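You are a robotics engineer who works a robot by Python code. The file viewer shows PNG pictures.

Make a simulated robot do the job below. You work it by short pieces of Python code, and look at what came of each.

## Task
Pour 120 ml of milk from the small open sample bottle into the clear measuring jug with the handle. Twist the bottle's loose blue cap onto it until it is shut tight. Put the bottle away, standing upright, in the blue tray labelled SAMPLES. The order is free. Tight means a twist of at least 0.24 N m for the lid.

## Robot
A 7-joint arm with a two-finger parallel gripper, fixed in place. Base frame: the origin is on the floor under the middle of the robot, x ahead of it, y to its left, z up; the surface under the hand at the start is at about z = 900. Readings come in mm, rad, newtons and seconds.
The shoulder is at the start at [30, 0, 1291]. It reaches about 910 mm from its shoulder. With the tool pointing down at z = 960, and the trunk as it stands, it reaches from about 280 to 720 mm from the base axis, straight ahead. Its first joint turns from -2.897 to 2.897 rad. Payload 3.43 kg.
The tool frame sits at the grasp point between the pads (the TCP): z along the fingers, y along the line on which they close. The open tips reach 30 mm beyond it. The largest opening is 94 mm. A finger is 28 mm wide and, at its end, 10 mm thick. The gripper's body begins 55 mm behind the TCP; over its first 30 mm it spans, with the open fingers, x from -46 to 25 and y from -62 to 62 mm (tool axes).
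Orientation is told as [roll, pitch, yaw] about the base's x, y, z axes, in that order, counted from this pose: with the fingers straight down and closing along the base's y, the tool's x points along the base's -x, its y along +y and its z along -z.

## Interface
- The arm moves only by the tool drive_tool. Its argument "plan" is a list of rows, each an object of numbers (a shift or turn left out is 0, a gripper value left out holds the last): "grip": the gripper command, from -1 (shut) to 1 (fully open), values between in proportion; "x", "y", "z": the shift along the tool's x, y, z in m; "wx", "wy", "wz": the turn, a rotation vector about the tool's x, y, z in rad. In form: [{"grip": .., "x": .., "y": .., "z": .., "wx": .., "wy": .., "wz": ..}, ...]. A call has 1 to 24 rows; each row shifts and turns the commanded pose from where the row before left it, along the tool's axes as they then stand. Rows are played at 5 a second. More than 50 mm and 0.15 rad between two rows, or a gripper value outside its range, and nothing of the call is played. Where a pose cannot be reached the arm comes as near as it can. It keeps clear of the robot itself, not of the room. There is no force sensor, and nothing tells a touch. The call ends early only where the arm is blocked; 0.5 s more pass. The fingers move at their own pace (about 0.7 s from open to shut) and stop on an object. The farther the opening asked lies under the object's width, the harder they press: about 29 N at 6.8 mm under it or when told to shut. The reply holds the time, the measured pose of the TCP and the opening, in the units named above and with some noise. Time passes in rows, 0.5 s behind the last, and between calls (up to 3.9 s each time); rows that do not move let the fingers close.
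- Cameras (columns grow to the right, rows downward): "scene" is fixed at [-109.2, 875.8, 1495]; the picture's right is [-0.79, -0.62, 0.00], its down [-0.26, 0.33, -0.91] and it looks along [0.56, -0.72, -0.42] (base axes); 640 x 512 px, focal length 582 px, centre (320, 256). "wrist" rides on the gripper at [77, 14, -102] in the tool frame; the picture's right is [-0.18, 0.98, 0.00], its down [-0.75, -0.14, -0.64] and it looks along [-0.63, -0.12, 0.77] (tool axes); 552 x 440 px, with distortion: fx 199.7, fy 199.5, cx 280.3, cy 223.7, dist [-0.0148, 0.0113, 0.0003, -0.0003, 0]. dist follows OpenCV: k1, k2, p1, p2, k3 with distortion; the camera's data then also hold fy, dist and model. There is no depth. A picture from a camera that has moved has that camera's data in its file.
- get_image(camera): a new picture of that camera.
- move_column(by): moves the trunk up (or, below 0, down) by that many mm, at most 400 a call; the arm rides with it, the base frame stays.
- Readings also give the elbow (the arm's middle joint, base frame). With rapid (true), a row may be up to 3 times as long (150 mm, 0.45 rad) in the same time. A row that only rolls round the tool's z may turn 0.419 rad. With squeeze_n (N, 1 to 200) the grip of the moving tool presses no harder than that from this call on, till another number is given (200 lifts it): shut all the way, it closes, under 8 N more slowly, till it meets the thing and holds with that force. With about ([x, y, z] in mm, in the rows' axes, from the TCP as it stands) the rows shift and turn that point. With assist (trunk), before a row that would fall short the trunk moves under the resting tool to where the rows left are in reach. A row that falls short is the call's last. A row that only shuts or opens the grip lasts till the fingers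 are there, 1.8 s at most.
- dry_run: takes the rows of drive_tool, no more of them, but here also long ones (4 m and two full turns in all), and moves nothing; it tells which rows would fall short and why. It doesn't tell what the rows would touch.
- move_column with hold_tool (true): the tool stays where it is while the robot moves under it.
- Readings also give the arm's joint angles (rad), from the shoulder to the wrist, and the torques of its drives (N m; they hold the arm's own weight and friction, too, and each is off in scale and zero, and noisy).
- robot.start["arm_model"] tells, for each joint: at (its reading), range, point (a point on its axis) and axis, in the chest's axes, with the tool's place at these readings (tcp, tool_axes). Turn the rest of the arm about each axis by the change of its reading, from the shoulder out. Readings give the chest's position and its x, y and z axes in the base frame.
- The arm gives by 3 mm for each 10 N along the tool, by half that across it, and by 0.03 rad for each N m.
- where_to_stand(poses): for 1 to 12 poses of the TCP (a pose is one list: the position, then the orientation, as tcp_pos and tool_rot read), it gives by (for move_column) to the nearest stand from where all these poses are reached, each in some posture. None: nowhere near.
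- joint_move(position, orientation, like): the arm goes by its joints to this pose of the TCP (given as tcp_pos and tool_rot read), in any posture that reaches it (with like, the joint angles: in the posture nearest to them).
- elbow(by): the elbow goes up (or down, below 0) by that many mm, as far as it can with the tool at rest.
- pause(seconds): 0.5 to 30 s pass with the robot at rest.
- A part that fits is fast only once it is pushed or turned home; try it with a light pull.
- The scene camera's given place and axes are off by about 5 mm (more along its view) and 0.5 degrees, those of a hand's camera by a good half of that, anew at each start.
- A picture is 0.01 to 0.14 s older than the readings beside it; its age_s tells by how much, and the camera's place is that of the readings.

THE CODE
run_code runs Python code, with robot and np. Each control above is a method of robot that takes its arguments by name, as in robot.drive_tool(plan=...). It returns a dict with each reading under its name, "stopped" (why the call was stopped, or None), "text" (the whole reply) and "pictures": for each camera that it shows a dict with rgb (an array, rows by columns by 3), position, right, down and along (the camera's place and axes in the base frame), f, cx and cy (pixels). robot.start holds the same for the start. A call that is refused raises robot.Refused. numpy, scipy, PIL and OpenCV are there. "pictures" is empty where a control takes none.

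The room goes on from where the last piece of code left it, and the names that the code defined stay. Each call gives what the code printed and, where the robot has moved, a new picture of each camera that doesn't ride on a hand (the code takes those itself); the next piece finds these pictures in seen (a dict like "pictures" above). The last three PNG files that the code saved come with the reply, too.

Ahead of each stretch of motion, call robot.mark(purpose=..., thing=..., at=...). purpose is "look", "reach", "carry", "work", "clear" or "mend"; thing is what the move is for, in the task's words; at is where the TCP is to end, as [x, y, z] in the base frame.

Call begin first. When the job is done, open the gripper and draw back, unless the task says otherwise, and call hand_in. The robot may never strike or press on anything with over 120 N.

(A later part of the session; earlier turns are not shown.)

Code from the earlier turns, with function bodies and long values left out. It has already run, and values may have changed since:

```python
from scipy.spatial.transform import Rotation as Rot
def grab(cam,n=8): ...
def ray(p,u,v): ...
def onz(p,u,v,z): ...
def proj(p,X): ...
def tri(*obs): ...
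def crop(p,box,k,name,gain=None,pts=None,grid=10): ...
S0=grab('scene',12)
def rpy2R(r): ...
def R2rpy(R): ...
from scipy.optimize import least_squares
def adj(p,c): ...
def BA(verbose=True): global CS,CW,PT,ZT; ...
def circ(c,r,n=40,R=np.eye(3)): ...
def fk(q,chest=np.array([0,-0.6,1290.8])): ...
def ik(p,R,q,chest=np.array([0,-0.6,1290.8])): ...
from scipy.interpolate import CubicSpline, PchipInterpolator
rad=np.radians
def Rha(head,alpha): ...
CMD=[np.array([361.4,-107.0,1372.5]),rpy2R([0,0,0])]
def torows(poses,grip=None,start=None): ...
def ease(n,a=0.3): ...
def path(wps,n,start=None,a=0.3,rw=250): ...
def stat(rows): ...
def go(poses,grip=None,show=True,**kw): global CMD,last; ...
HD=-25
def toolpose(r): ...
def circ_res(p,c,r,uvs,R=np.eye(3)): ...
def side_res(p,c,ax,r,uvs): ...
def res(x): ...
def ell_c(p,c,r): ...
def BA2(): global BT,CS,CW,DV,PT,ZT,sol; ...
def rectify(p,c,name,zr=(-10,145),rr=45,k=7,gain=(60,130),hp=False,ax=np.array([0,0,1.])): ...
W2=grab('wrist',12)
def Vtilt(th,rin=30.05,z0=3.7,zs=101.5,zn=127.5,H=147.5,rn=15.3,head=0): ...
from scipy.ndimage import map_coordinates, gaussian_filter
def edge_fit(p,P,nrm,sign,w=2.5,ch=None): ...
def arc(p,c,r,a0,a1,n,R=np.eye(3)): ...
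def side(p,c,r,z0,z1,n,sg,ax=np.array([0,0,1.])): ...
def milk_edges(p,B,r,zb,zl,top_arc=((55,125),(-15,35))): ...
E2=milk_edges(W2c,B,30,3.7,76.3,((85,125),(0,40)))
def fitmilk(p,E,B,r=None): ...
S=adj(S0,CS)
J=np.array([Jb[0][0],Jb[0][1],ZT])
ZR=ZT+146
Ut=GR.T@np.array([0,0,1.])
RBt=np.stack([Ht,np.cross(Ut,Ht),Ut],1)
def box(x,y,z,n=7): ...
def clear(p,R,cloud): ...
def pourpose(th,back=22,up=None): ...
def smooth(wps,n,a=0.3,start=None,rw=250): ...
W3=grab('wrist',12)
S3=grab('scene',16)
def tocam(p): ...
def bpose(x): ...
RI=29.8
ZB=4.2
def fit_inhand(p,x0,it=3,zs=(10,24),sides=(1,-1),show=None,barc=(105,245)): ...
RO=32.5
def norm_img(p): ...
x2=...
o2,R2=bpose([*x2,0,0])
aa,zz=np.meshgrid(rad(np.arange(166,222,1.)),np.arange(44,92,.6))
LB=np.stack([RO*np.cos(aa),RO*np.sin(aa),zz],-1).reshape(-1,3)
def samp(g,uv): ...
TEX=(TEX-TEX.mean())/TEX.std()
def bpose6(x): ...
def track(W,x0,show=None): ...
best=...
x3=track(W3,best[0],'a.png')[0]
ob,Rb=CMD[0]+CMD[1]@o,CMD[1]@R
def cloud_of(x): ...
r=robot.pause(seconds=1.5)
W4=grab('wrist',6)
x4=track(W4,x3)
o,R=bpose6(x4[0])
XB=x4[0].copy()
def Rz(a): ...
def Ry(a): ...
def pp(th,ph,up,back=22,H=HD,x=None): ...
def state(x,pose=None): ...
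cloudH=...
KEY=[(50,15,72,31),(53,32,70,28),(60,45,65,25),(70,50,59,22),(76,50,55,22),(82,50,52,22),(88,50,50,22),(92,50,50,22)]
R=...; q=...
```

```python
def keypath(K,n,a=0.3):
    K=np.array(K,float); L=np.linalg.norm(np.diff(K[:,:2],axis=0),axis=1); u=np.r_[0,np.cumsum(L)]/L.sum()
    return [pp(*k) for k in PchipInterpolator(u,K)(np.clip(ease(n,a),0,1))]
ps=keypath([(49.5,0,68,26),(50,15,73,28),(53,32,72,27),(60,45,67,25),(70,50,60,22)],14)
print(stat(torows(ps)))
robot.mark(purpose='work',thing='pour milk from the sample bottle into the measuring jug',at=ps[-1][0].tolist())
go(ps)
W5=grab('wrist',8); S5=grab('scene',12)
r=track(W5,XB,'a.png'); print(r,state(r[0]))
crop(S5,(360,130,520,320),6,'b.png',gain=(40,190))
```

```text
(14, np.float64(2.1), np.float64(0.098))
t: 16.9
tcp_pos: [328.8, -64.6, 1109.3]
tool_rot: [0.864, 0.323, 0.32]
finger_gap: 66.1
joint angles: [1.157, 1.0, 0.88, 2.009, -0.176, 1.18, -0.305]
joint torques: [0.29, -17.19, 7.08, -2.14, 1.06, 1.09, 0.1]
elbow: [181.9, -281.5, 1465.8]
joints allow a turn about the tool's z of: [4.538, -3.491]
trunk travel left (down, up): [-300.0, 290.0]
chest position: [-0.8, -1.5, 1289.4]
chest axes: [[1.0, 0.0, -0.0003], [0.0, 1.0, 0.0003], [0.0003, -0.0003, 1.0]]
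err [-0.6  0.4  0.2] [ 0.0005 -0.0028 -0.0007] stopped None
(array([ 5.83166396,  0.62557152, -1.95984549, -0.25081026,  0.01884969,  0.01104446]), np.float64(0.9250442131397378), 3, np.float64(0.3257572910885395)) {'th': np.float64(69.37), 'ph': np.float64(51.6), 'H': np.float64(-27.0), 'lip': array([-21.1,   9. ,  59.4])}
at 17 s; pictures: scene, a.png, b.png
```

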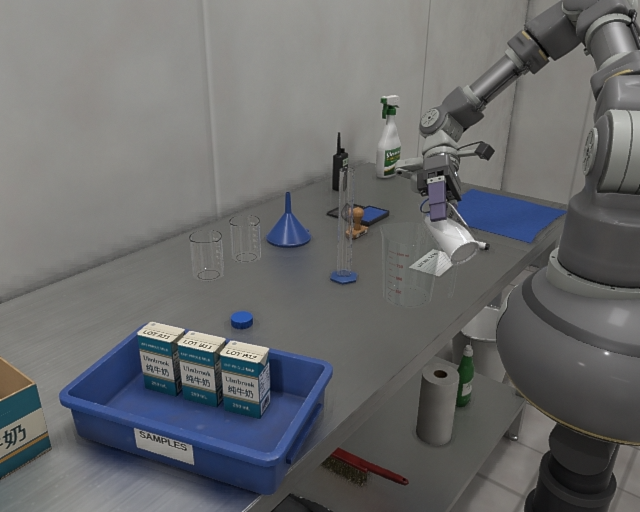

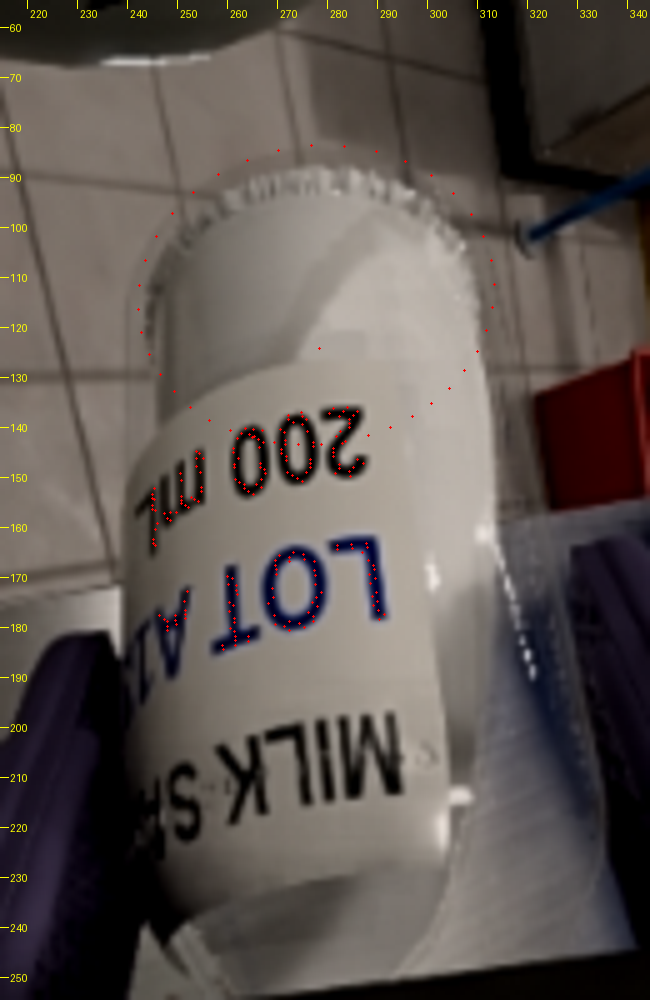

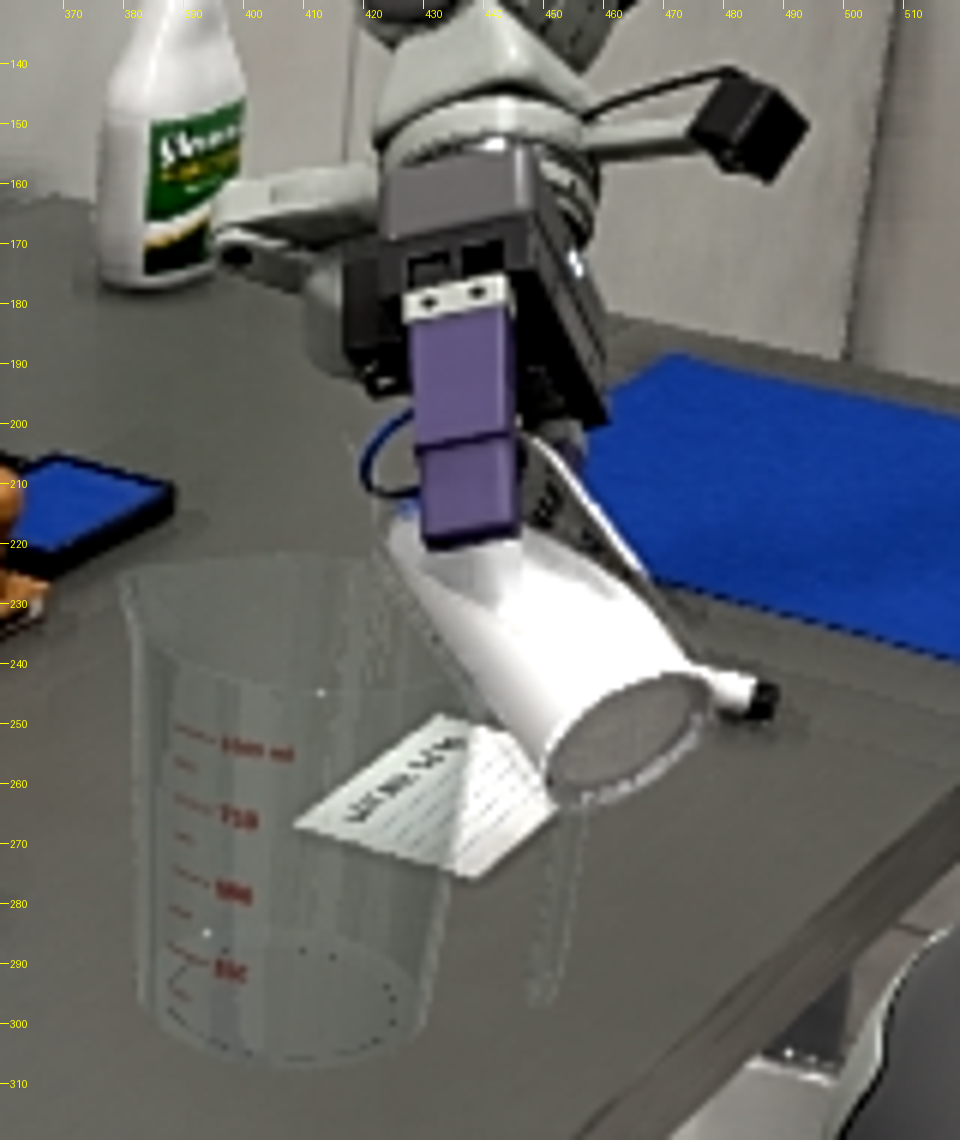

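```python
aa,zz=np.meshgrid(rad(np.arange(166,228,1.)),np.arange(47,101,.6))
LB=np.stack([RO*np.cos(aa),RO*np.sin(aa),zz],-1).reshape(-1,3)
o,R=bpose6(x3); TEX=samp(norm_img(W3),proj(tocam(W3),o+LB@R.T)); TEX=(TEX-TEX.mean())/TEX.std()
PIV=o+101*R[:,2]
def track(W,x0,show=None,wp=1.0):
    p=tocam(W); g=norm_img(W)
    def res(x):
        o,R=bpose6(x); t=samp(g,proj(p,o+LB@R.T)); t=(t-t.mean())/t.std()
        return np.r_[(t-TEX)*.25,(o+101*R[:,2]-PIV)*wp,(x[4]-x3[4])*50,(x[5]-x3[5])*30]
    x=least_squares(res,x0,loss='soft_l1',x_scale=[1,1,1,.01,.01,.01]).x
    o,R=bpose6(x); t=samp(g,proj(p,o+LB@R.T))
    if show: crop(W,(215,55,345,255),5,show,gain=(20,200),pts=np.vstack([proj(p,circ(o+ZB*R[:,2],RI,40,R)),proj(p,circ(o,32.5,40,R)),proj(p,(o+LB@R.T)[TEX<-1.2][::3])]))
    return x,round(np.corrcoef(t,TEX)[0,1],3),(o+101*R[:,2]-PIV).round(2)
print(track(W4,XB)); print(track(W2,[*x2,0,0,0]))
r=track(W5,r[0],'a.png'); print(r,state(r[0])); x5=r[0]
def surf(x,V,pose=None):
    p,Rt=pose or CMD; o,Ri=bpose6(x); Rb=Rt@Ri; ob=p+Rt@o; th=np.arccos(Rb[2,2])
    from scipy.optimize import brentq
    hd=brentq(lambda hh:Vtilt(th,rin=RI,z0=ZB,head=hh)-V,-60,40)
    zl=ob[2]+147.5*Rb[2,2]-15.3*np.sin(th)+hd
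    P=[]
    for z in np.arange(ZB,147.6,2.):
        C=circ(ob+z*Rb[:,2],np.interp(z,[0,101.5,127.5,200],[RI,RI,15.3,15.3]),360,Rb); d=C[:,2]-zl
        P+=list(C[np.nonzero(d*np.roll(d,1)<0)[0]])
    return np.array(P),hd
P,hd=surf(x5,200); print(hd)
crop(S5,(400,180,490,280),10,'b.png',gain=(40,255),pts=proj(S,P))
crop(W5,(215,55,345,255),5,'c.png',gain=(20,200),pts=proj(tocam(W5),(P-CMD[0])@CMD[1]))
```

```text
(array([ 3.7381049 ,  0.30125686, -1.23214895, -0.21698521,  0.00615298, -0.00538488]), np.float64(0.996), array([ 0.01, -0.04,  0.01]))
(array([ 0.19128359,  0.23153767, -1.77243101,  0.00905042,  0.00035459, -0.00296271]), np.float64(0.936), array([-0.43,  0.  ,  0.58]))
(array([ 5.08336835,  0.34809681, -1.06061973, -0.2878726 ,  0.00742881, -0.00352776]), np.float64(0.963), array([ 0.1 , -0.01,  0.16])) {'th': np.float64(67.53), 'ph': np.float64(51.3), 'H': np.float64(-28.4), 'lip': array([-21.5,   6.9,  62. ])}
-11.73107595239874
at 17 s; pictures: a.png, b.png, c.png
```

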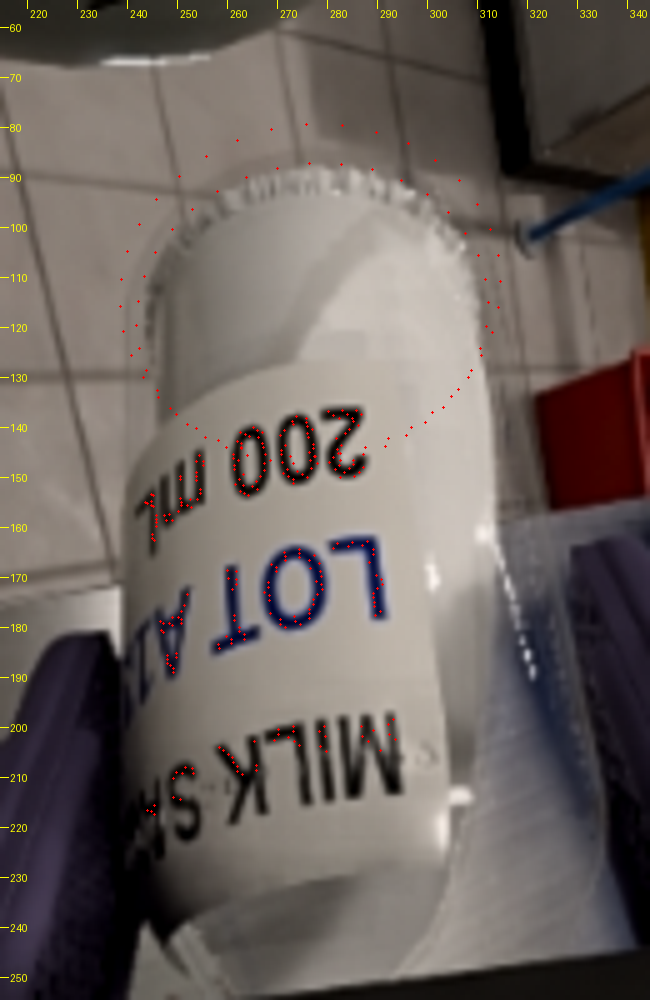

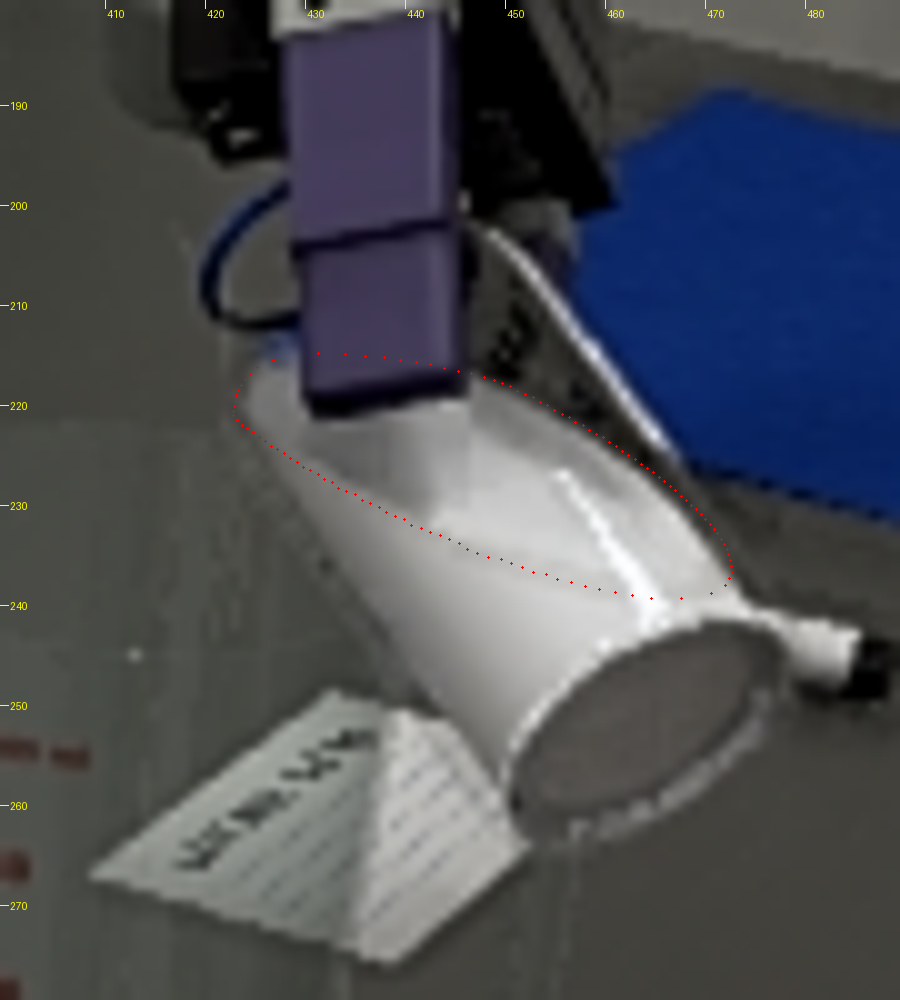

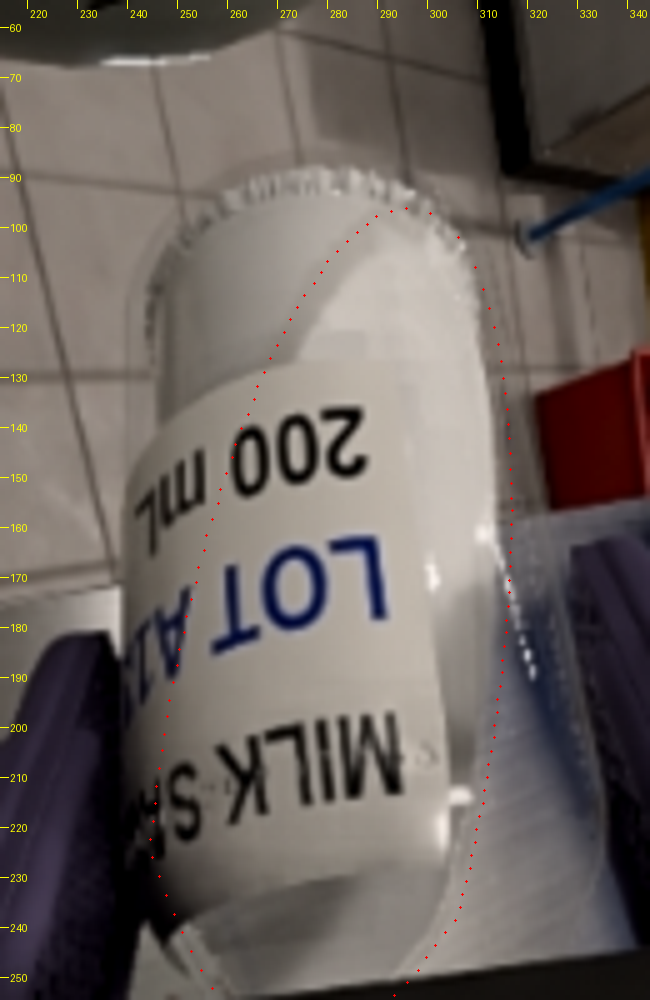

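```python
XB=x5.copy(); HP=-28
th=np.r_[69,71.5,74,76,77.3,78.3,79.2,80,80.8,81.5,82.2,82.8,83.3,83.7,84,84,84,84,84,84]
ps=[pp(t,np.interp(t,[67.5,78],[51.3,54]),np.interp(t,[67.5,76,84],[62,57,53]),back=22.5,H=HP) for t in th]
print(stat(torows(ps)),[clear(*ps[i],cloudH) for i in(0,4,-1)])
robot.mark(purpose='work',thing='pour milk from the sample bottle into the measuring jug',at=ps[-1][0].tolist())
go(ps)
W6=grab('wrist',6); S6=grab('scene',12)
r=track(W6,XB,'a.png'); print(r,state(r[0])); x6=r[0]
crop(S6,(360,160,500,320),7,'b.png',gain=(40,220))
```

```text
(20, np.float64(3.6), np.float64(0.045)) [{'jug': 15, 'handle': 20, 'cyl': 83, 'table': 153, 'body': 307}, {'jug': 18, 'handle': 21, 'cyl': 70, 'table': 157, 'body': 308}, {'jug': 18, 'handle': 23, 'cyl': 59, 'table': 161, 'body': 305}]
t: 21.5
tcp_pos: [333.6, -62.8, 1116.6]
tool_rot: [1.132, 0.478, 0.441]
finger_gap: 66.0
joint angles: [1.096, 1.131, 0.833, 1.861, -0.077, 1.435, -0.274]
joint torques: [0.41, -18.9, 7.51, -1.37, 1.11, 1.21, 0.05]
elbow: [208.2, -291.6, 1422.9]
joints allow a turn about the tool's z of: [4.363, -3.491]
trunk travel left (down, up): [-300.0, 290.0]
chest position: [-0.9, -1.4, 1289.4]
chest axes: [[1.0, 0.0, -0.0003], [0.0, 1.0, 0.0002], [0.0003, -0.0002, 1.0]]
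err [0.7 0.2 0.5] [-0.0036  0.0002 -0.0033] stopped None
(array([ 5.1200782 ,  0.23104716, -1.02027507, -0.29228861,  0.0075257 , -0.00724847]), np.float64(0.955), array([ 0.12, -0.13,  0.11])) {'th': np.float64(83.86), 'ph': np.float64(53.8), 'H': np.float64(-28.2), 'lip': array([-19.9,  10.3,  53. ])}
at 27 s; pictures: scene, a.png, b.png
```

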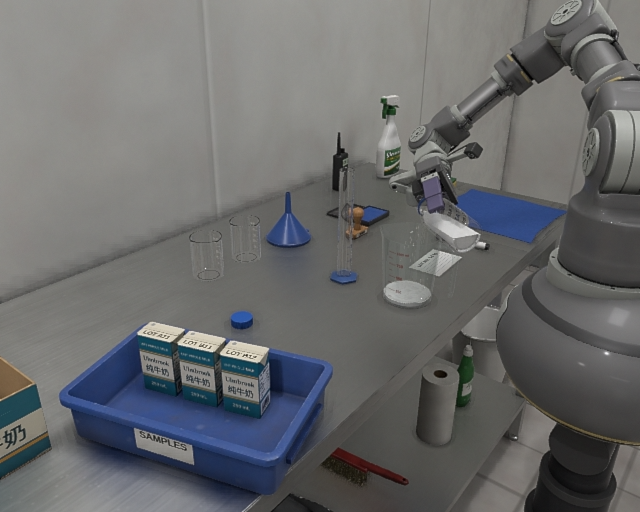

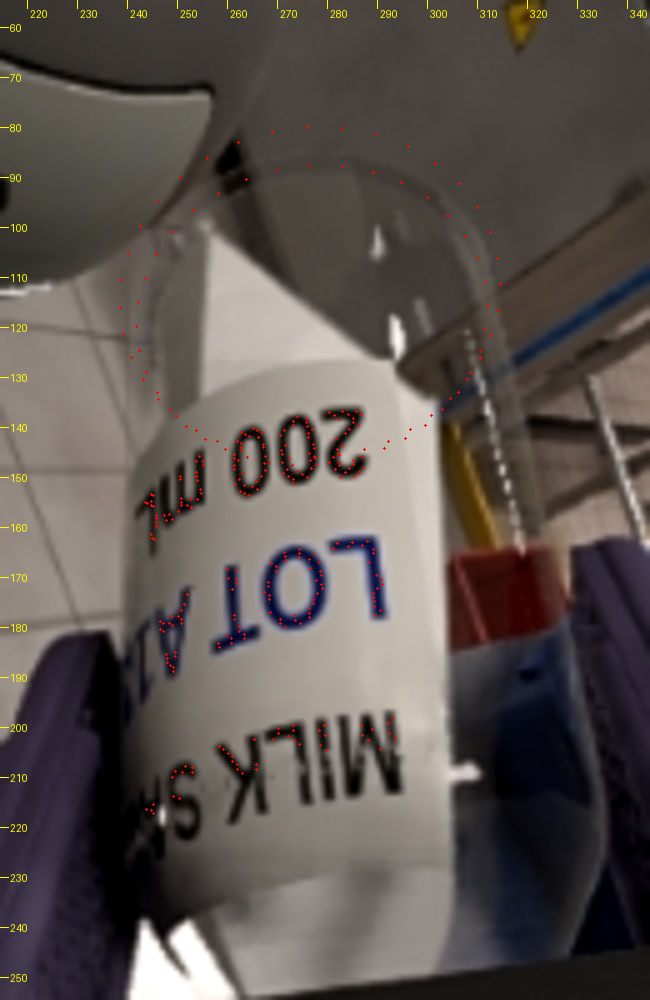

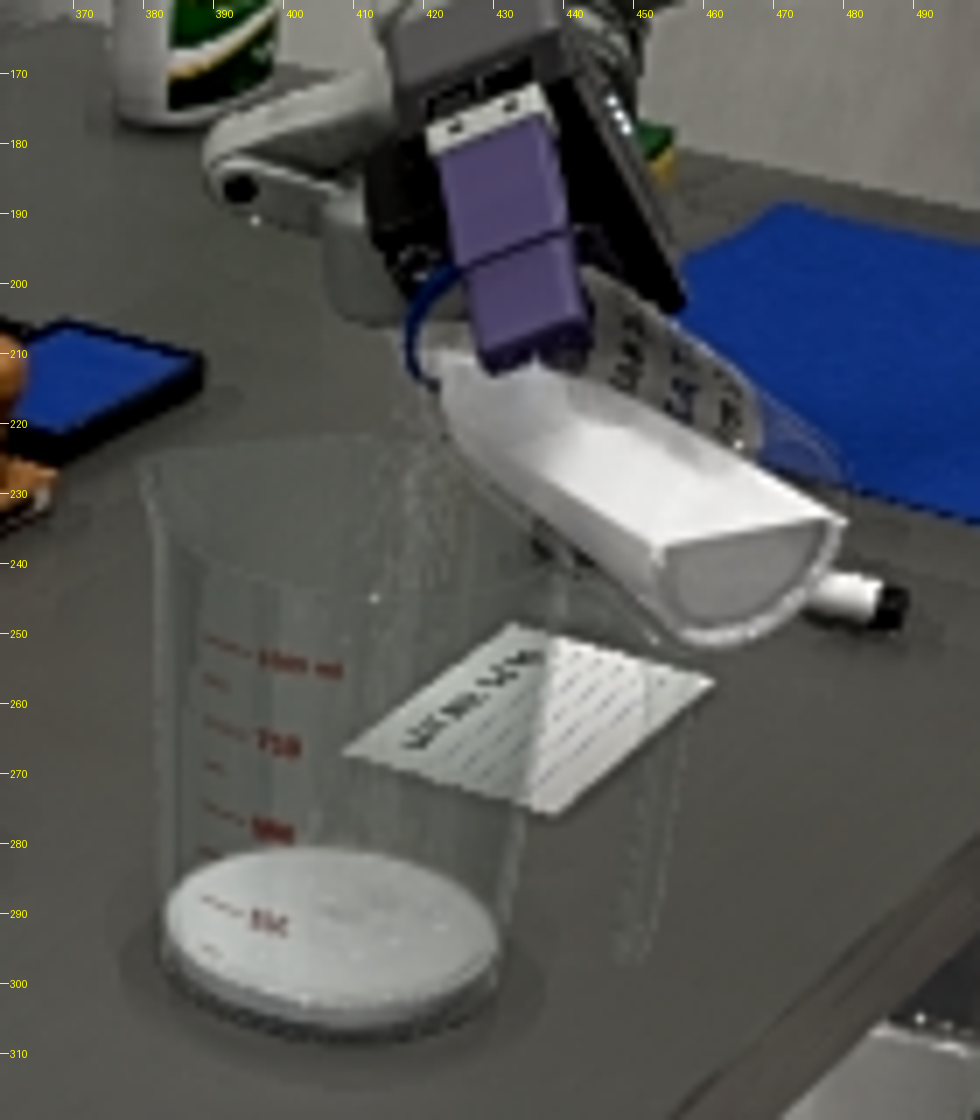

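```python
S6=grab('scene',32)
crop(S6,(376,272,436,314),18,'a.png',gain=(40,220),grid=5)
# marks, from the empty-jug picture
red=S0['rgb'][...,0]-S0['rgb'][...,1:].mean(2)
def mark_v(us,v0):
    out=[]
    for u in us:
        vs=np.arange(v0-2,v0+4); w=np.clip(red[vs,u]-np.median(red[240:305,384:404])-1,0,None); out.append((u,(w*vs).sum()/w.sum(),w.sum()))
    return np.array(out)
def on_jug(u,v,r0=47.5,r1=57.5):
    d=ray(S,u,v); o=S['position']
    t=np.linspace(1100,1400,6000); X=o+t[:,None]*d; f=np.hypot(X[:,0]-J[0],X[:,1]-J[1])-(r0+(r1-r0)*(X[:,2]-ZT)/146); i=np.argmax(f<0); return X[i]
for ml,v0 in((125,295),(250,288),(375,281),(500,275),(625,269),(750,263),(875,257),(1000,251)):
    m=mark_v([389,390] if ml<700 else [390,391],v0); print(ml,m.round(2).tolist(),[round(on_jug(u,v)[2]-ZT,1) for u,v,_ in m])
def jugfit(Sx,zl0,name=None):
    p=dict(S); p['rgb']=Sx['rgb']; x=np.array([J[0],J[1],47,ZT+zl0,ZT+3])
    for k in range(3):
        Et=edge_fit(p,*arc(p,[x[0],x[1],x[3]],x[2],-150,30,30),-1,w=2); Et=Et[Et[:,2]>6,:2]
        Eb=edge_fit(p,*arc(p,[x[0],x[1],x[4]],x[2]-(x[3]-x[4])*.068,50,190,20),-1,w=1.5); Eb=Eb[Eb[:,2]>4,:2]
        f=lambda y:np.r_[circ_res(p,[y[0],y[1],y[3]],y[2],Et),circ_res(p,[y[0],y[1],y[4]],y[2]-(y[3]-y[4])*.068,Eb),(y[:2]-J[:2])@np.array([.47,-.88])*5]
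        o=least_squares(f,x,loss='soft_l1',f_scale=.2); x=o.x
    if name: crop(p,(376,272,436,314),18,name,gain=(40,220),grid=5,pts=np.vstack([Et,Eb]))
    rm=x[2]-(x[3]-x[4])*.034
    return (x-[0,0,0,ZT,ZT]).round(2),round(np.pi*rm*rm*(x[3]-x[4])/1000,1),o.fun.std().round(2)
print(jugfit(S6,11,'b.png'))
pts=np.vstack([surf(x6,V)[0] for V in(100,130)])
crop(W6,(235,85,325,255),6,'c.png',gain=(20,220),pts=proj(tocam(W6),(pts-CMD[0])@CMD[1]))
print(Vtilt(rad(83.86),rin=RI,z0=ZB))
```

```text
125 [[389.0, 295.05, 6.83], [390.0, 295.27, 8.21]] [np.float64(16.1), np.float64(17.1)]
250 [[389.0, 287.97, 6.58], [390.0, 288.46, 7.79]] [np.float64(32.8), np.float64(33.2)]
375 [[389.0, 281.42, 7.63], [390.0, 281.82, 7.83]] [np.float64(48.1), np.float64(48.6)]
500 [[389.0, 274.77, 5.58], [390.0, 275.08, 7.54]] [np.float64(63.4), np.float64(64.1)]
625 [[389.0, 268.81, 4.67], [390.0, 269.02, 7.75]] [np.float64(76.9), np.float64(77.9)]
750 [[390.0, 262.86, 9.63], [391.0, 263.25, 10.46]] [np.float64(91.7), np.float64(92.0)]
875 [[390.0, 256.8, 8.54], [391.0, 257.11, 7.42]] [np.float64(105.2), np.float64(105.7)]
1000 [[390.0, 251.13, 9.29], [391.0, 251.5, 11.54]] [np.float64(117.7), np.float64(118.0)]
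(array([406.78, -91.75,  50.73,  13.45,   3.02]), np.float64(83.2), np.float64(0.26))
115.14350924087502
at 32 s; pictures: a.png, b.png, c.png
```

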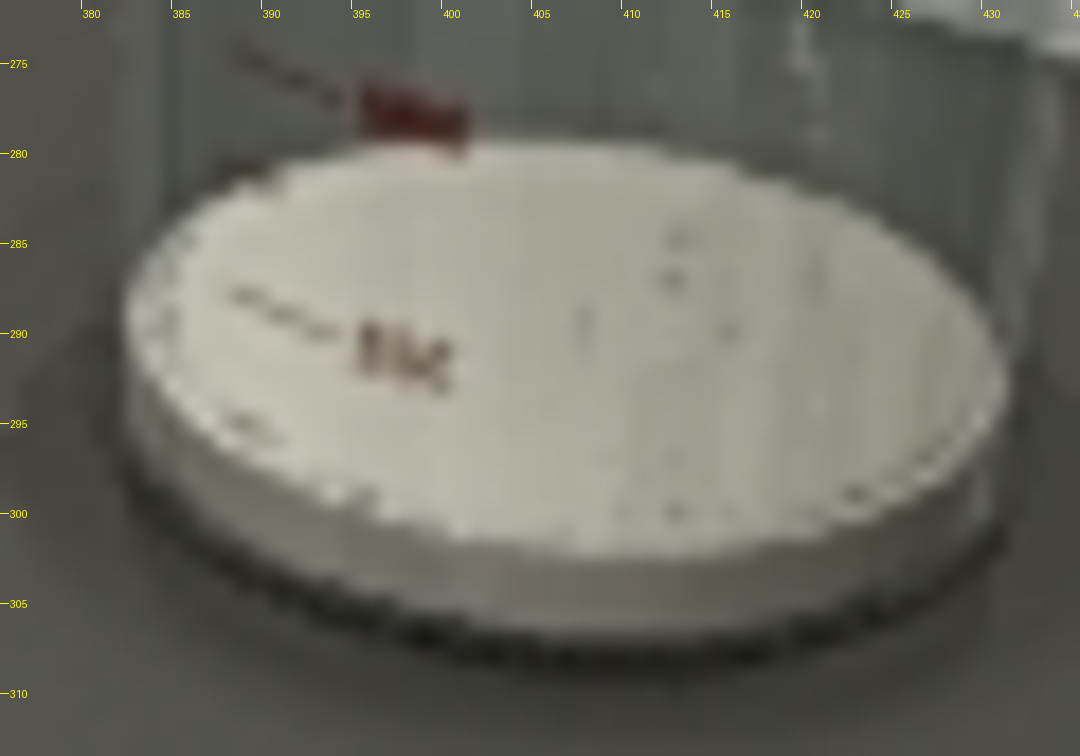

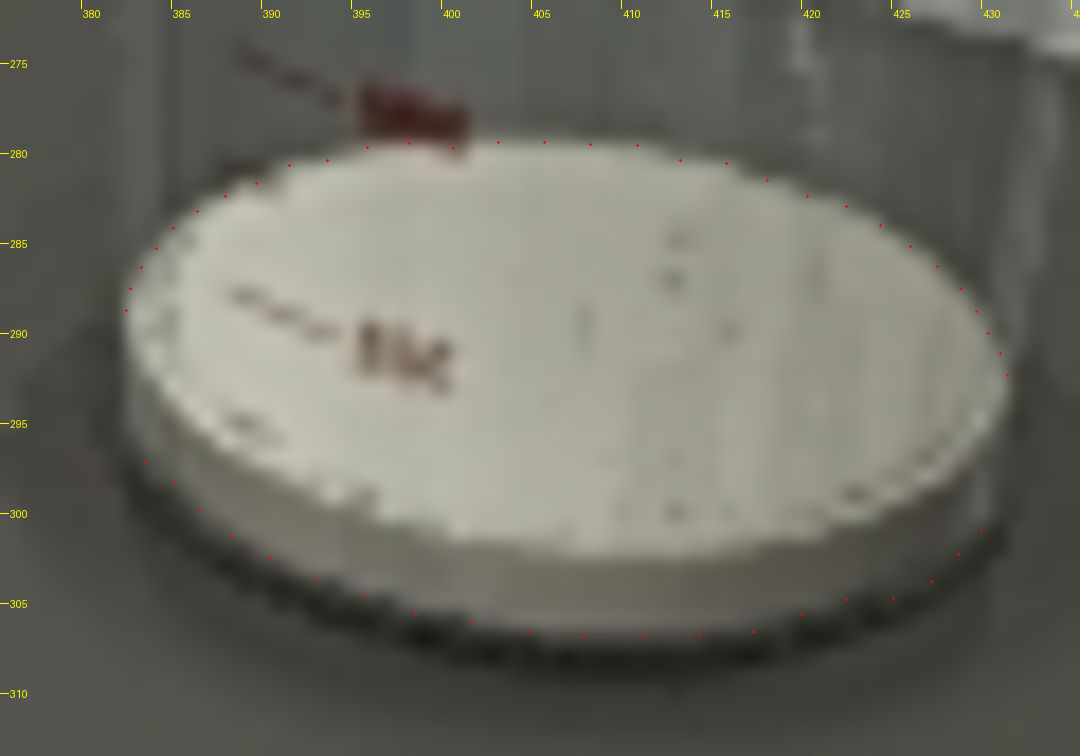

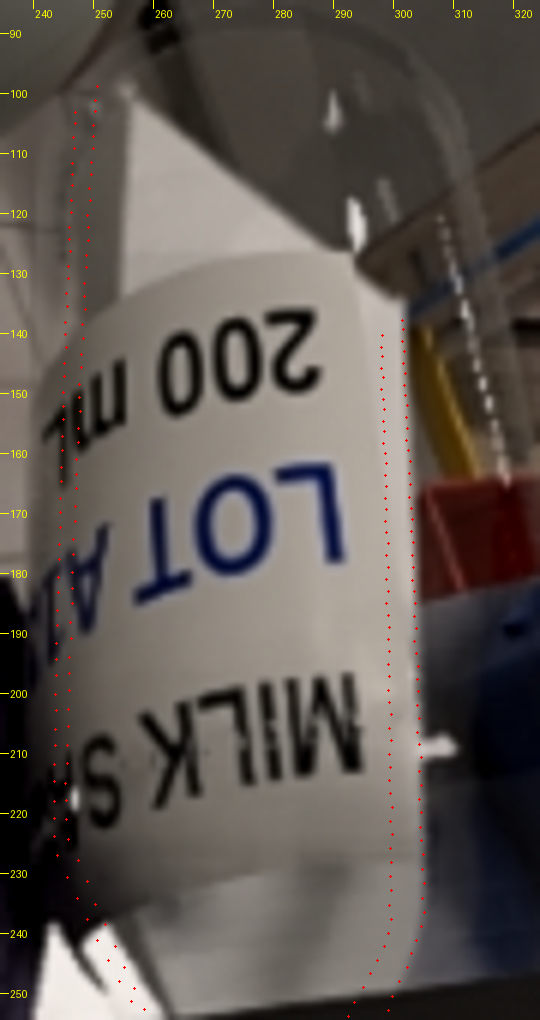

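```python
def jugfit(Sx,zl0,name=None):
    p=dict(S); p['rgb']=Sx['rgb']; x=np.array([406.8,-91.7,50.7,ZT+zl0,ZT+3])
    for k in range(3):
        Et=edge_fit(p,*arc(p,[x[0],x[1],x[3]],x[2],-150,30,30),-1,w=2); Et=Et[Et[:,2]>6,:2]
        En=edge_fit(p,*arc(p,[x[0],x[1],x[3]],x[2],50,190,24),-1,w=1.3); En=En[En[:,2]>4,:2]
        Eb=edge_fit(p,*arc(p,[x[0],x[1],x[4]],x[2]-(x[3]-x[4])*.05,50,190,20),-1,w=1.5); Eb=Eb[Eb[:,2]>4,:2]
        f=lambda y:np.r_[circ_res(p,[y[0],y[1],y[3]],y[2],np.vstack([Et,En])),circ_res(p,[y[0],y[1],y[4]],y[2]-(y[3]-y[4])*.05,Eb),(y[:2]-J[:2])@np.array([.47,-.88])*5]
        o=least_squares(f,x,loss='soft_l1',f_scale=.2); x=o.x
    if name: crop(p,(376,272,436,314),18,name,gain=(40,220),grid=5,pts=np.vstack([Et,En,Eb]))
    rm=x[2]-(x[3]-x[4])*.025
    return (x-[0,0,0,ZT,ZT]).round(2),round(np.pi*rm*rm*(x[3]-x[4])/1000,1),o.fun.std().round(2)
S7=grab('scene',8); print(jugfit(S6,13),jugfit(S7,13.5,'a.png'))
W7=grab('wrist',4); r=track(W7,x6); print(r,state(r[0])); x7=r[0]
J[:2]=[406.7,-91.8]
MK={125:(389.5,295.16),250:(389.5,288.22),375:(389.5,281.62),500:(389.5,274.93),625:(389.5,268.92),750:(390.5,263.05),875:(390.5,256.95),1000:(390.5,251.3)}
for r0 in(50,51.5,53):
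    zs=np.array([on_jug(*uv,r0,r0+7.5)[2]-ZT for uv in MK.values()]); c=np.polyfit(list(MK),zs,2); print(r0,zs.round(1),'z(0),z(120)',np.polyval(c,[0,120]).round(2),'r',np.sqrt(1000/c[1]/np.pi))
pts=np.vstack([surf(x7,V)[0] for V in(100,120)])
crop(W7,(235,85,325,255),6,'c.png',gain=(20,220),pts=proj(tocam(W7),(pts-CMD[0])@CMD[1]))
S8=grab('scene',8); print(jugfit(S8,13.5))
```

```text
(array([406.77, -91.75,  50.34,  13.81,   2.88]), np.float64(86.1), np.float64(0.24)) (array([406.8 , -91.74,  50.34,  13.81,   2.88]), np.float64(86.1), np.float64(0.24))
(array([ 5.19604995,  0.21073979, -0.99765068, -0.29677878,  0.00749152, -0.00766703]), np.float64(0.952), array([ 0.12, -0.15,  0.11])) {'th': np.float64(83.7), 'ph': np.float64(53.8), 'H': np.float64(-28.4), 'lip': array([-20. ,  10.1,  53.2])}
50 [ 19.3  35.3  50.5  65.6  79.   93.2 106.6 118.8] z(0),z(120) [ 2.97 18.72] r 48.87339258098193
51.5 [ 20.4  36.5  51.6  66.7  80.1  94.2 107.6 119.8] z(0),z(120) [ 4.16 19.89] r 48.89762430470776
53 [ 21.6  37.6  52.7  67.8  81.2  95.2 108.5 120.8] z(0),z(120) [ 5.31 21.02] r 48.914185143046204
(array([406.79, -91.75,  50.34,  13.81,   2.87]), np.float64(86.1), np.float64(0.24))
at 32 s; pictures: a.png, c.png
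```

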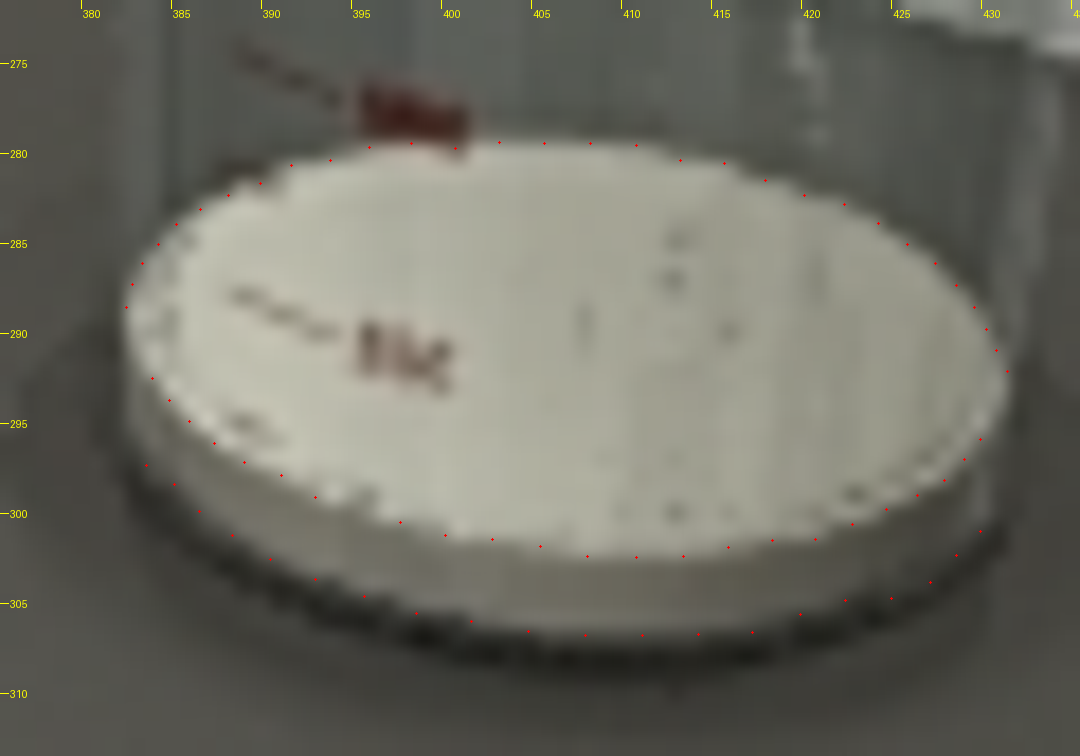

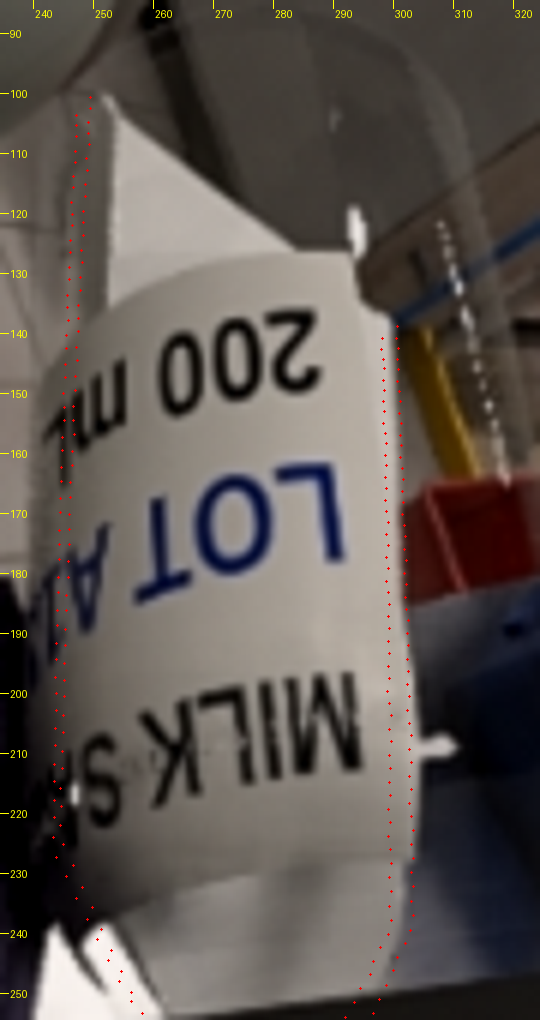

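```python
XB=x7.copy(); HP=-28.4
print(Vtilt(rad(83.7),rin=RI,z0=ZB)-Vtilt(rad(87.45),rin=RI,z0=ZB))
th=83.7+3.75*ease(7,.4)
ps=[pp(t,53.8,np.interp(t,[83.7,87.5],[53.2,52]),back=22.5,H=HP) for t in th]
print(stat(torows(ps)),clear(*ps[-1],cloudH))
robot.mark(purpose='work',thing='pour milk from the sample bottle into the measuring jug',at=ps[-1][0].tolist())
go(ps)
r=robot.pause(seconds=3); print(r['t'])
Sx=robot.get_image(camera='scene')['pictures']['scene']; print(jugfit(Sx,16.5))
crop(Sx,(360,160,500,320),7,'b.png',gain=(40,220))
```

```text
37.19720654286954
(7, np.float64(1.9), np.float64(0.013)) {'jug': 16, 'handle': 25, 'cyl': 53, 'table': 162, 'body': 304}
t: 33.9
tcp_pos: [336.2, -63.0, 1117.8]
tool_rot: [1.192, 0.51, 0.469]
finger_gap: 65.9
joint angles: [1.08, 1.157, 0.822, 1.826, -0.051, 1.489, -0.258]
joint torques: [0.08, -18.97, 7.41, -1.55, 1.15, 1.24, 0.09]
elbow: [217.1, -287.6, 1414.8]
joints allow a turn about the tool's z of: [4.189, -3.491]
trunk travel left (down, up): [-300.0, 290.0]
chest position: [-0.8, -1.4, 1289.4]
chest axes: [[1.0, 0.0, -0.0003], [0.0, 1.0, 0.0002], [0.0003, -0.0002, 1.0]]
err [ 0.8 -0.6 -0.8] [-0.0013 -0.0053 -0.004 ] stopped None
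37.0
(array([406.87, -91.71,  50.42,  17.09,   2.82]), np.float64(112.4), np.float64(0.32))
at 37 s; pictures: scene, b.png
```

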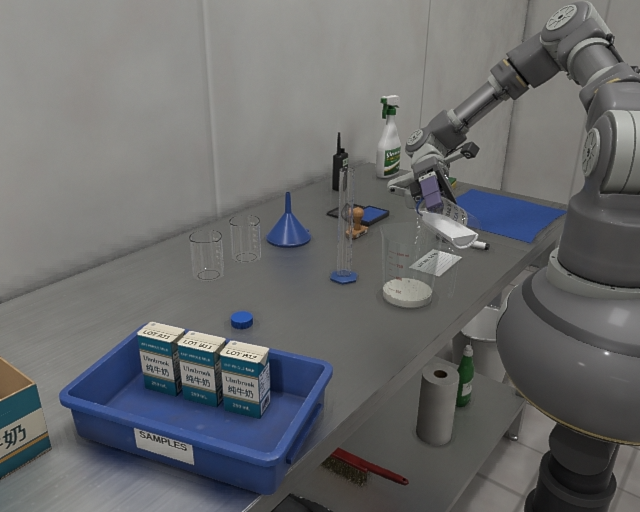

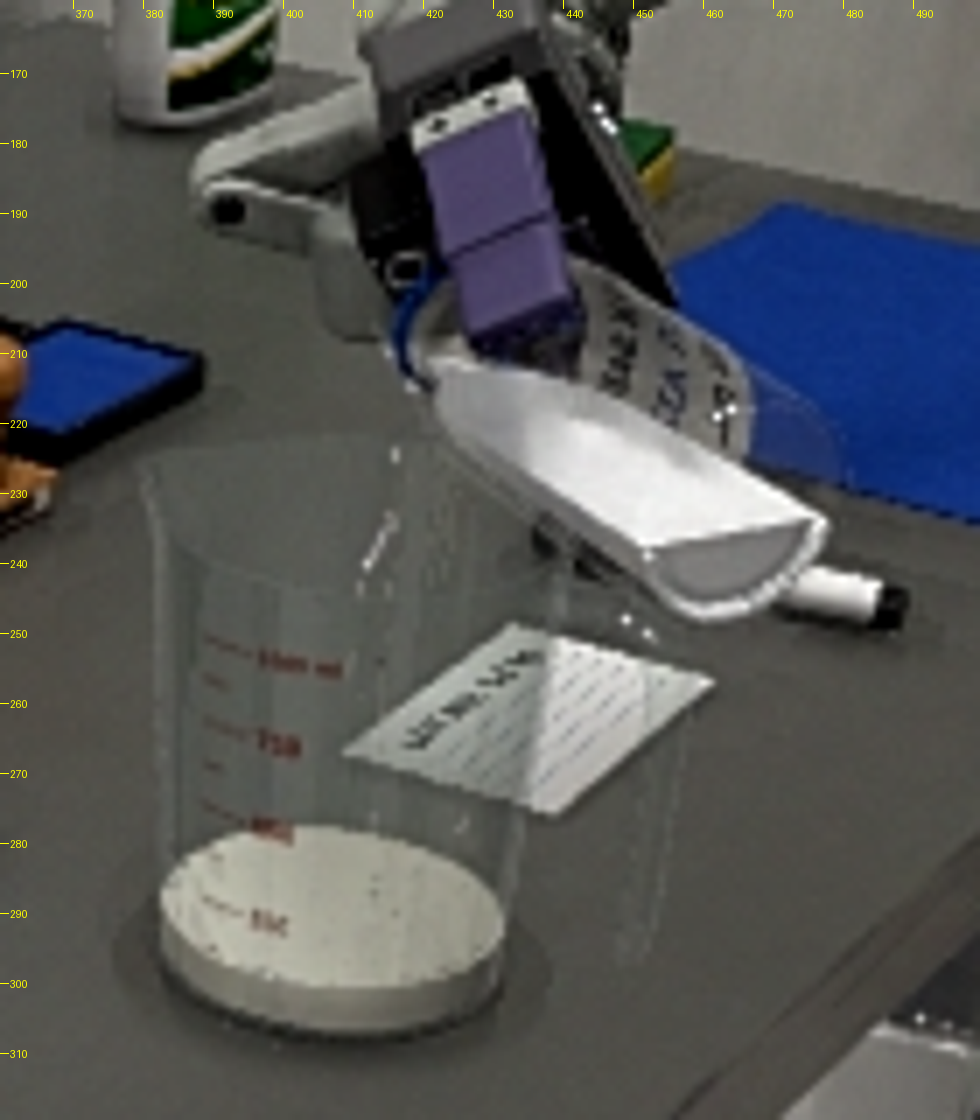

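```python
for i in range(3):
    r=robot.get_image(camera='scene'); Sx=r['pictures']['scene']; print(r['taken'],jugfit(Sx,17.5))
W8=grab('wrist',3); r=track(W8,x7); print(r,state(r[0])); x8=r[0]
S9=grab('scene',8); print(jugfit(S9,18,'a.png'))
crop(S9,(376,272,436,314),18,'b.png',gain=(40,220),grid=5)
```

```text
(array([406.9 , -91.7 ,  50.56,  17.89,   2.95]), np.float64(118.2), np.float64(0.32))
 (array([406.89, -91.7 ,  50.56,  17.91,   2.9 ]), np.float64(118.8), np.float64(0.34))
 (array([406.93, -91.68,  50.54,  17.88,   2.97]), np.float64(118.0), np.float64(0.34))
(array([ 5.22867553,  0.18794534, -0.95412288, -0.30073042,  0.00702961, -0.00833962]), np.float64(0.949), array([ 0.14, -0.17,  0.07])) {'th': np.float64(87.3), 'ph': np.float64(53.8), 'H': np.float64(-28.6), 'lip': array([-19.8,  10.5,  52.2])}
(array([406.9 , -91.7 ,  50.56,  17.88,   2.88]), np.float64(118.7), np.float64(0.34))
at 41 s; pictures: a.png, b.png
```

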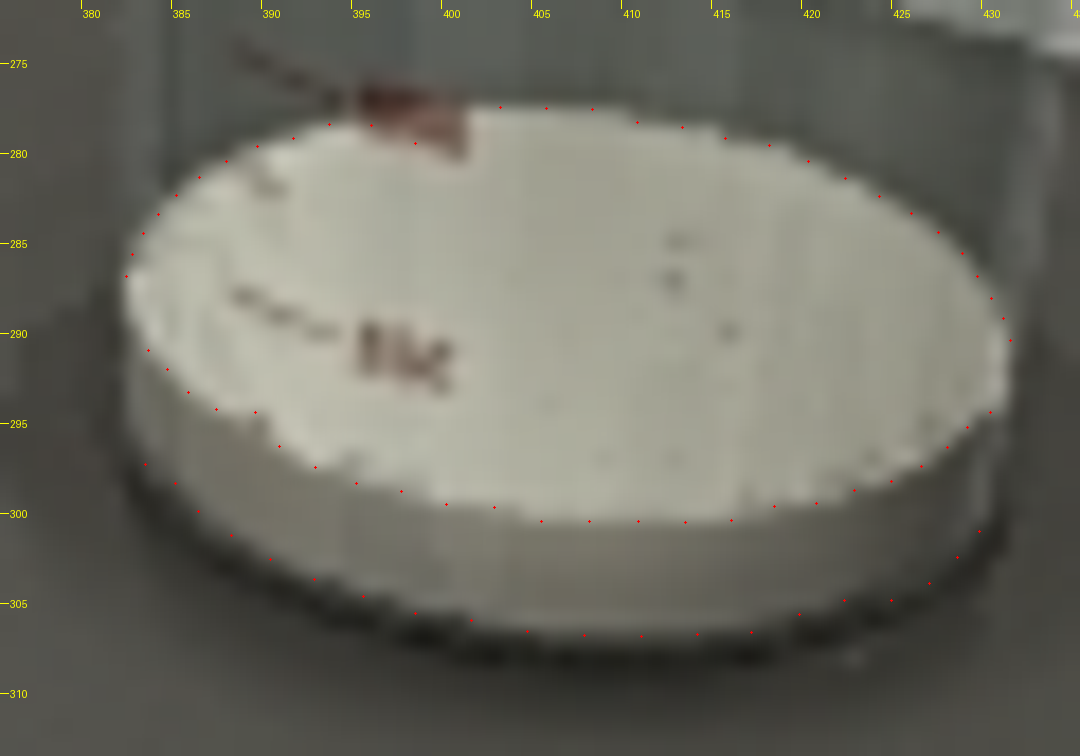

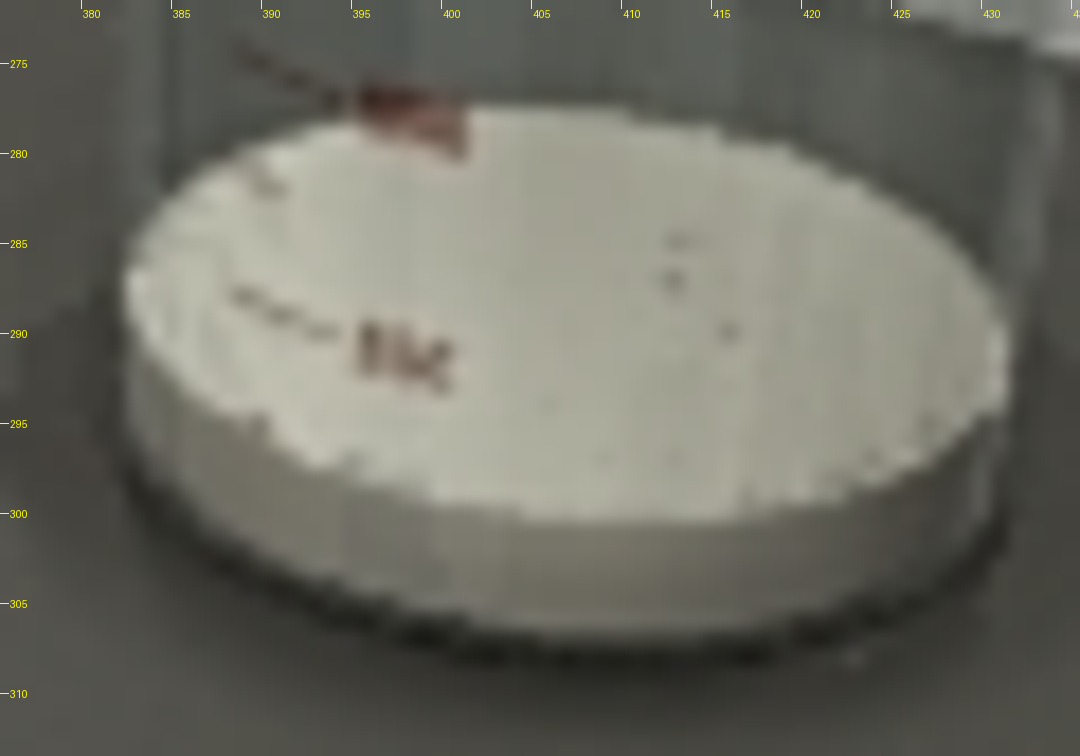

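```python
S10=grab('scene',8); print(jugfit(S10,18,'a.png'))
W9=grab('wrist',3); r=track(W9,x8); print(r,state(r[0])); x9=r[0]
```

```text
(array([406.89, -91.7 ,  50.55,  17.88,   2.88]), np.float64(118.6), np.float64(0.34))
(array([ 5.22534419,  0.18794732, -0.9515418 , -0.30077266,  0.00704677, -0.00837025]), np.float64(0.949), array([ 0.14, -0.17,  0.06])) {'th': np.float64(87.3), 'ph': np.float64(53.8), 'H': np.float64(-28.6), 'lip': array([-19.8,  10.5,  52.2])}
at 41 s; pictures: a.png
```

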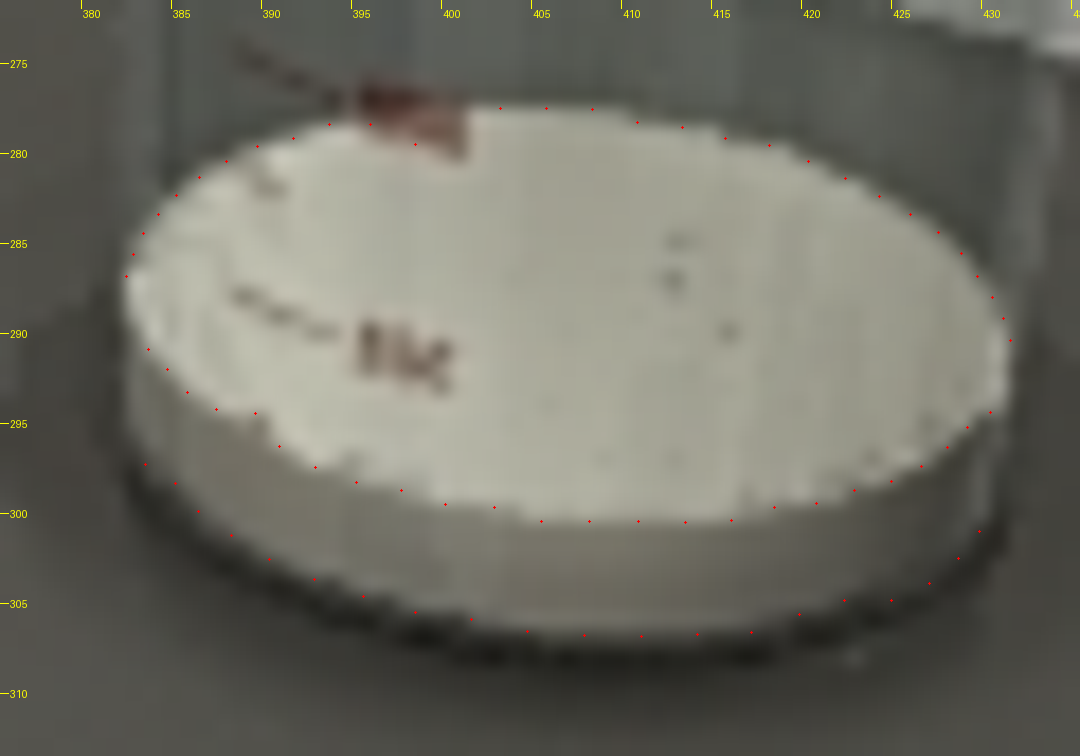

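```python
XB=x9.copy(); HP=-28.6
K=[(87.55,53.8,52.2),(87.8,53.8,52.2)]+[(87.9,53.8,52.2)]*12
K+=[(87.9-22*e,53.8-6*e*e,52.2+12*e) for e in ease(8,.4)]
ps=[pp(*k,back=22.5,H=HP) for k in K]
print(stat(torows(ps)),clear(*ps[-1],cloudH),clear(*ps[-1],cloud_of(XB)))
robot.mark(purpose='work',thing='pour milk from the sample bottle into the measuring jug',at=ps[-1][0].tolist())
go(ps)
S11=grab('scene',12); print(jugfit(S11,18.3,'a.png'))
W10=grab('wrist',4); r=track(W10,x9); print(r,state(r[0])); x10=r[0]
```

```text
(22, np.float64(1.8), np.float64(0.071)) {'jug': 17, 'handle': 21, 'cyl': 84, 'table': 155, 'body': 303} {'jug': 27, 'handle': 34, 'cyl': 150, 'table': 135, 'body': 245}
t: 45.5
tcp_pos: [333.3, -60.2, 1110.6]
tool_rot: [0.808, 0.351, 0.288]
finger_gap: 65.9
joint angles: [1.124, 0.967, 0.867, 2.021, -0.176, 1.148, -0.257]
joint torques: [0.62, -17.42, 6.9, -1.89, 0.74, 0.77, 0.1]
elbow: [193.5, -270.7, 1476.2]
joints allow a turn about the tool's z of: [4.538, -3.665]
trunk travel left (down, up): [-300.0, 290.0]
chest position: [-0.9, -1.3, 1289.9]
chest axes: [[1.0, 0.0, -0.0002], [0.0, 1.0, 0.0001], [0.0002, -0.0001, 1.0]]
err [ 0.9 -0.5  0.4] [ 0.0005 -0.0012  0.0033] stopped None
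(array([406.86, -91.72,  50.65,  18.75,   3.02]), np.float64(124.8), np.float64(0.29))
(array([ 5.30193133,  0.34380619, -1.00080904, -0.30084983,  0.00669689, -0.00400688]), np.float64(0.966), array([ 0.12, -0.  ,  0.15])) {'th': np.float64(65.88), 'ph': np.float64(48.0), 'H': np.float64(-28.6), 'lip': array([-19.8,  11. ,  64.3])}
at 46 s; pictures: scene, a.png
```

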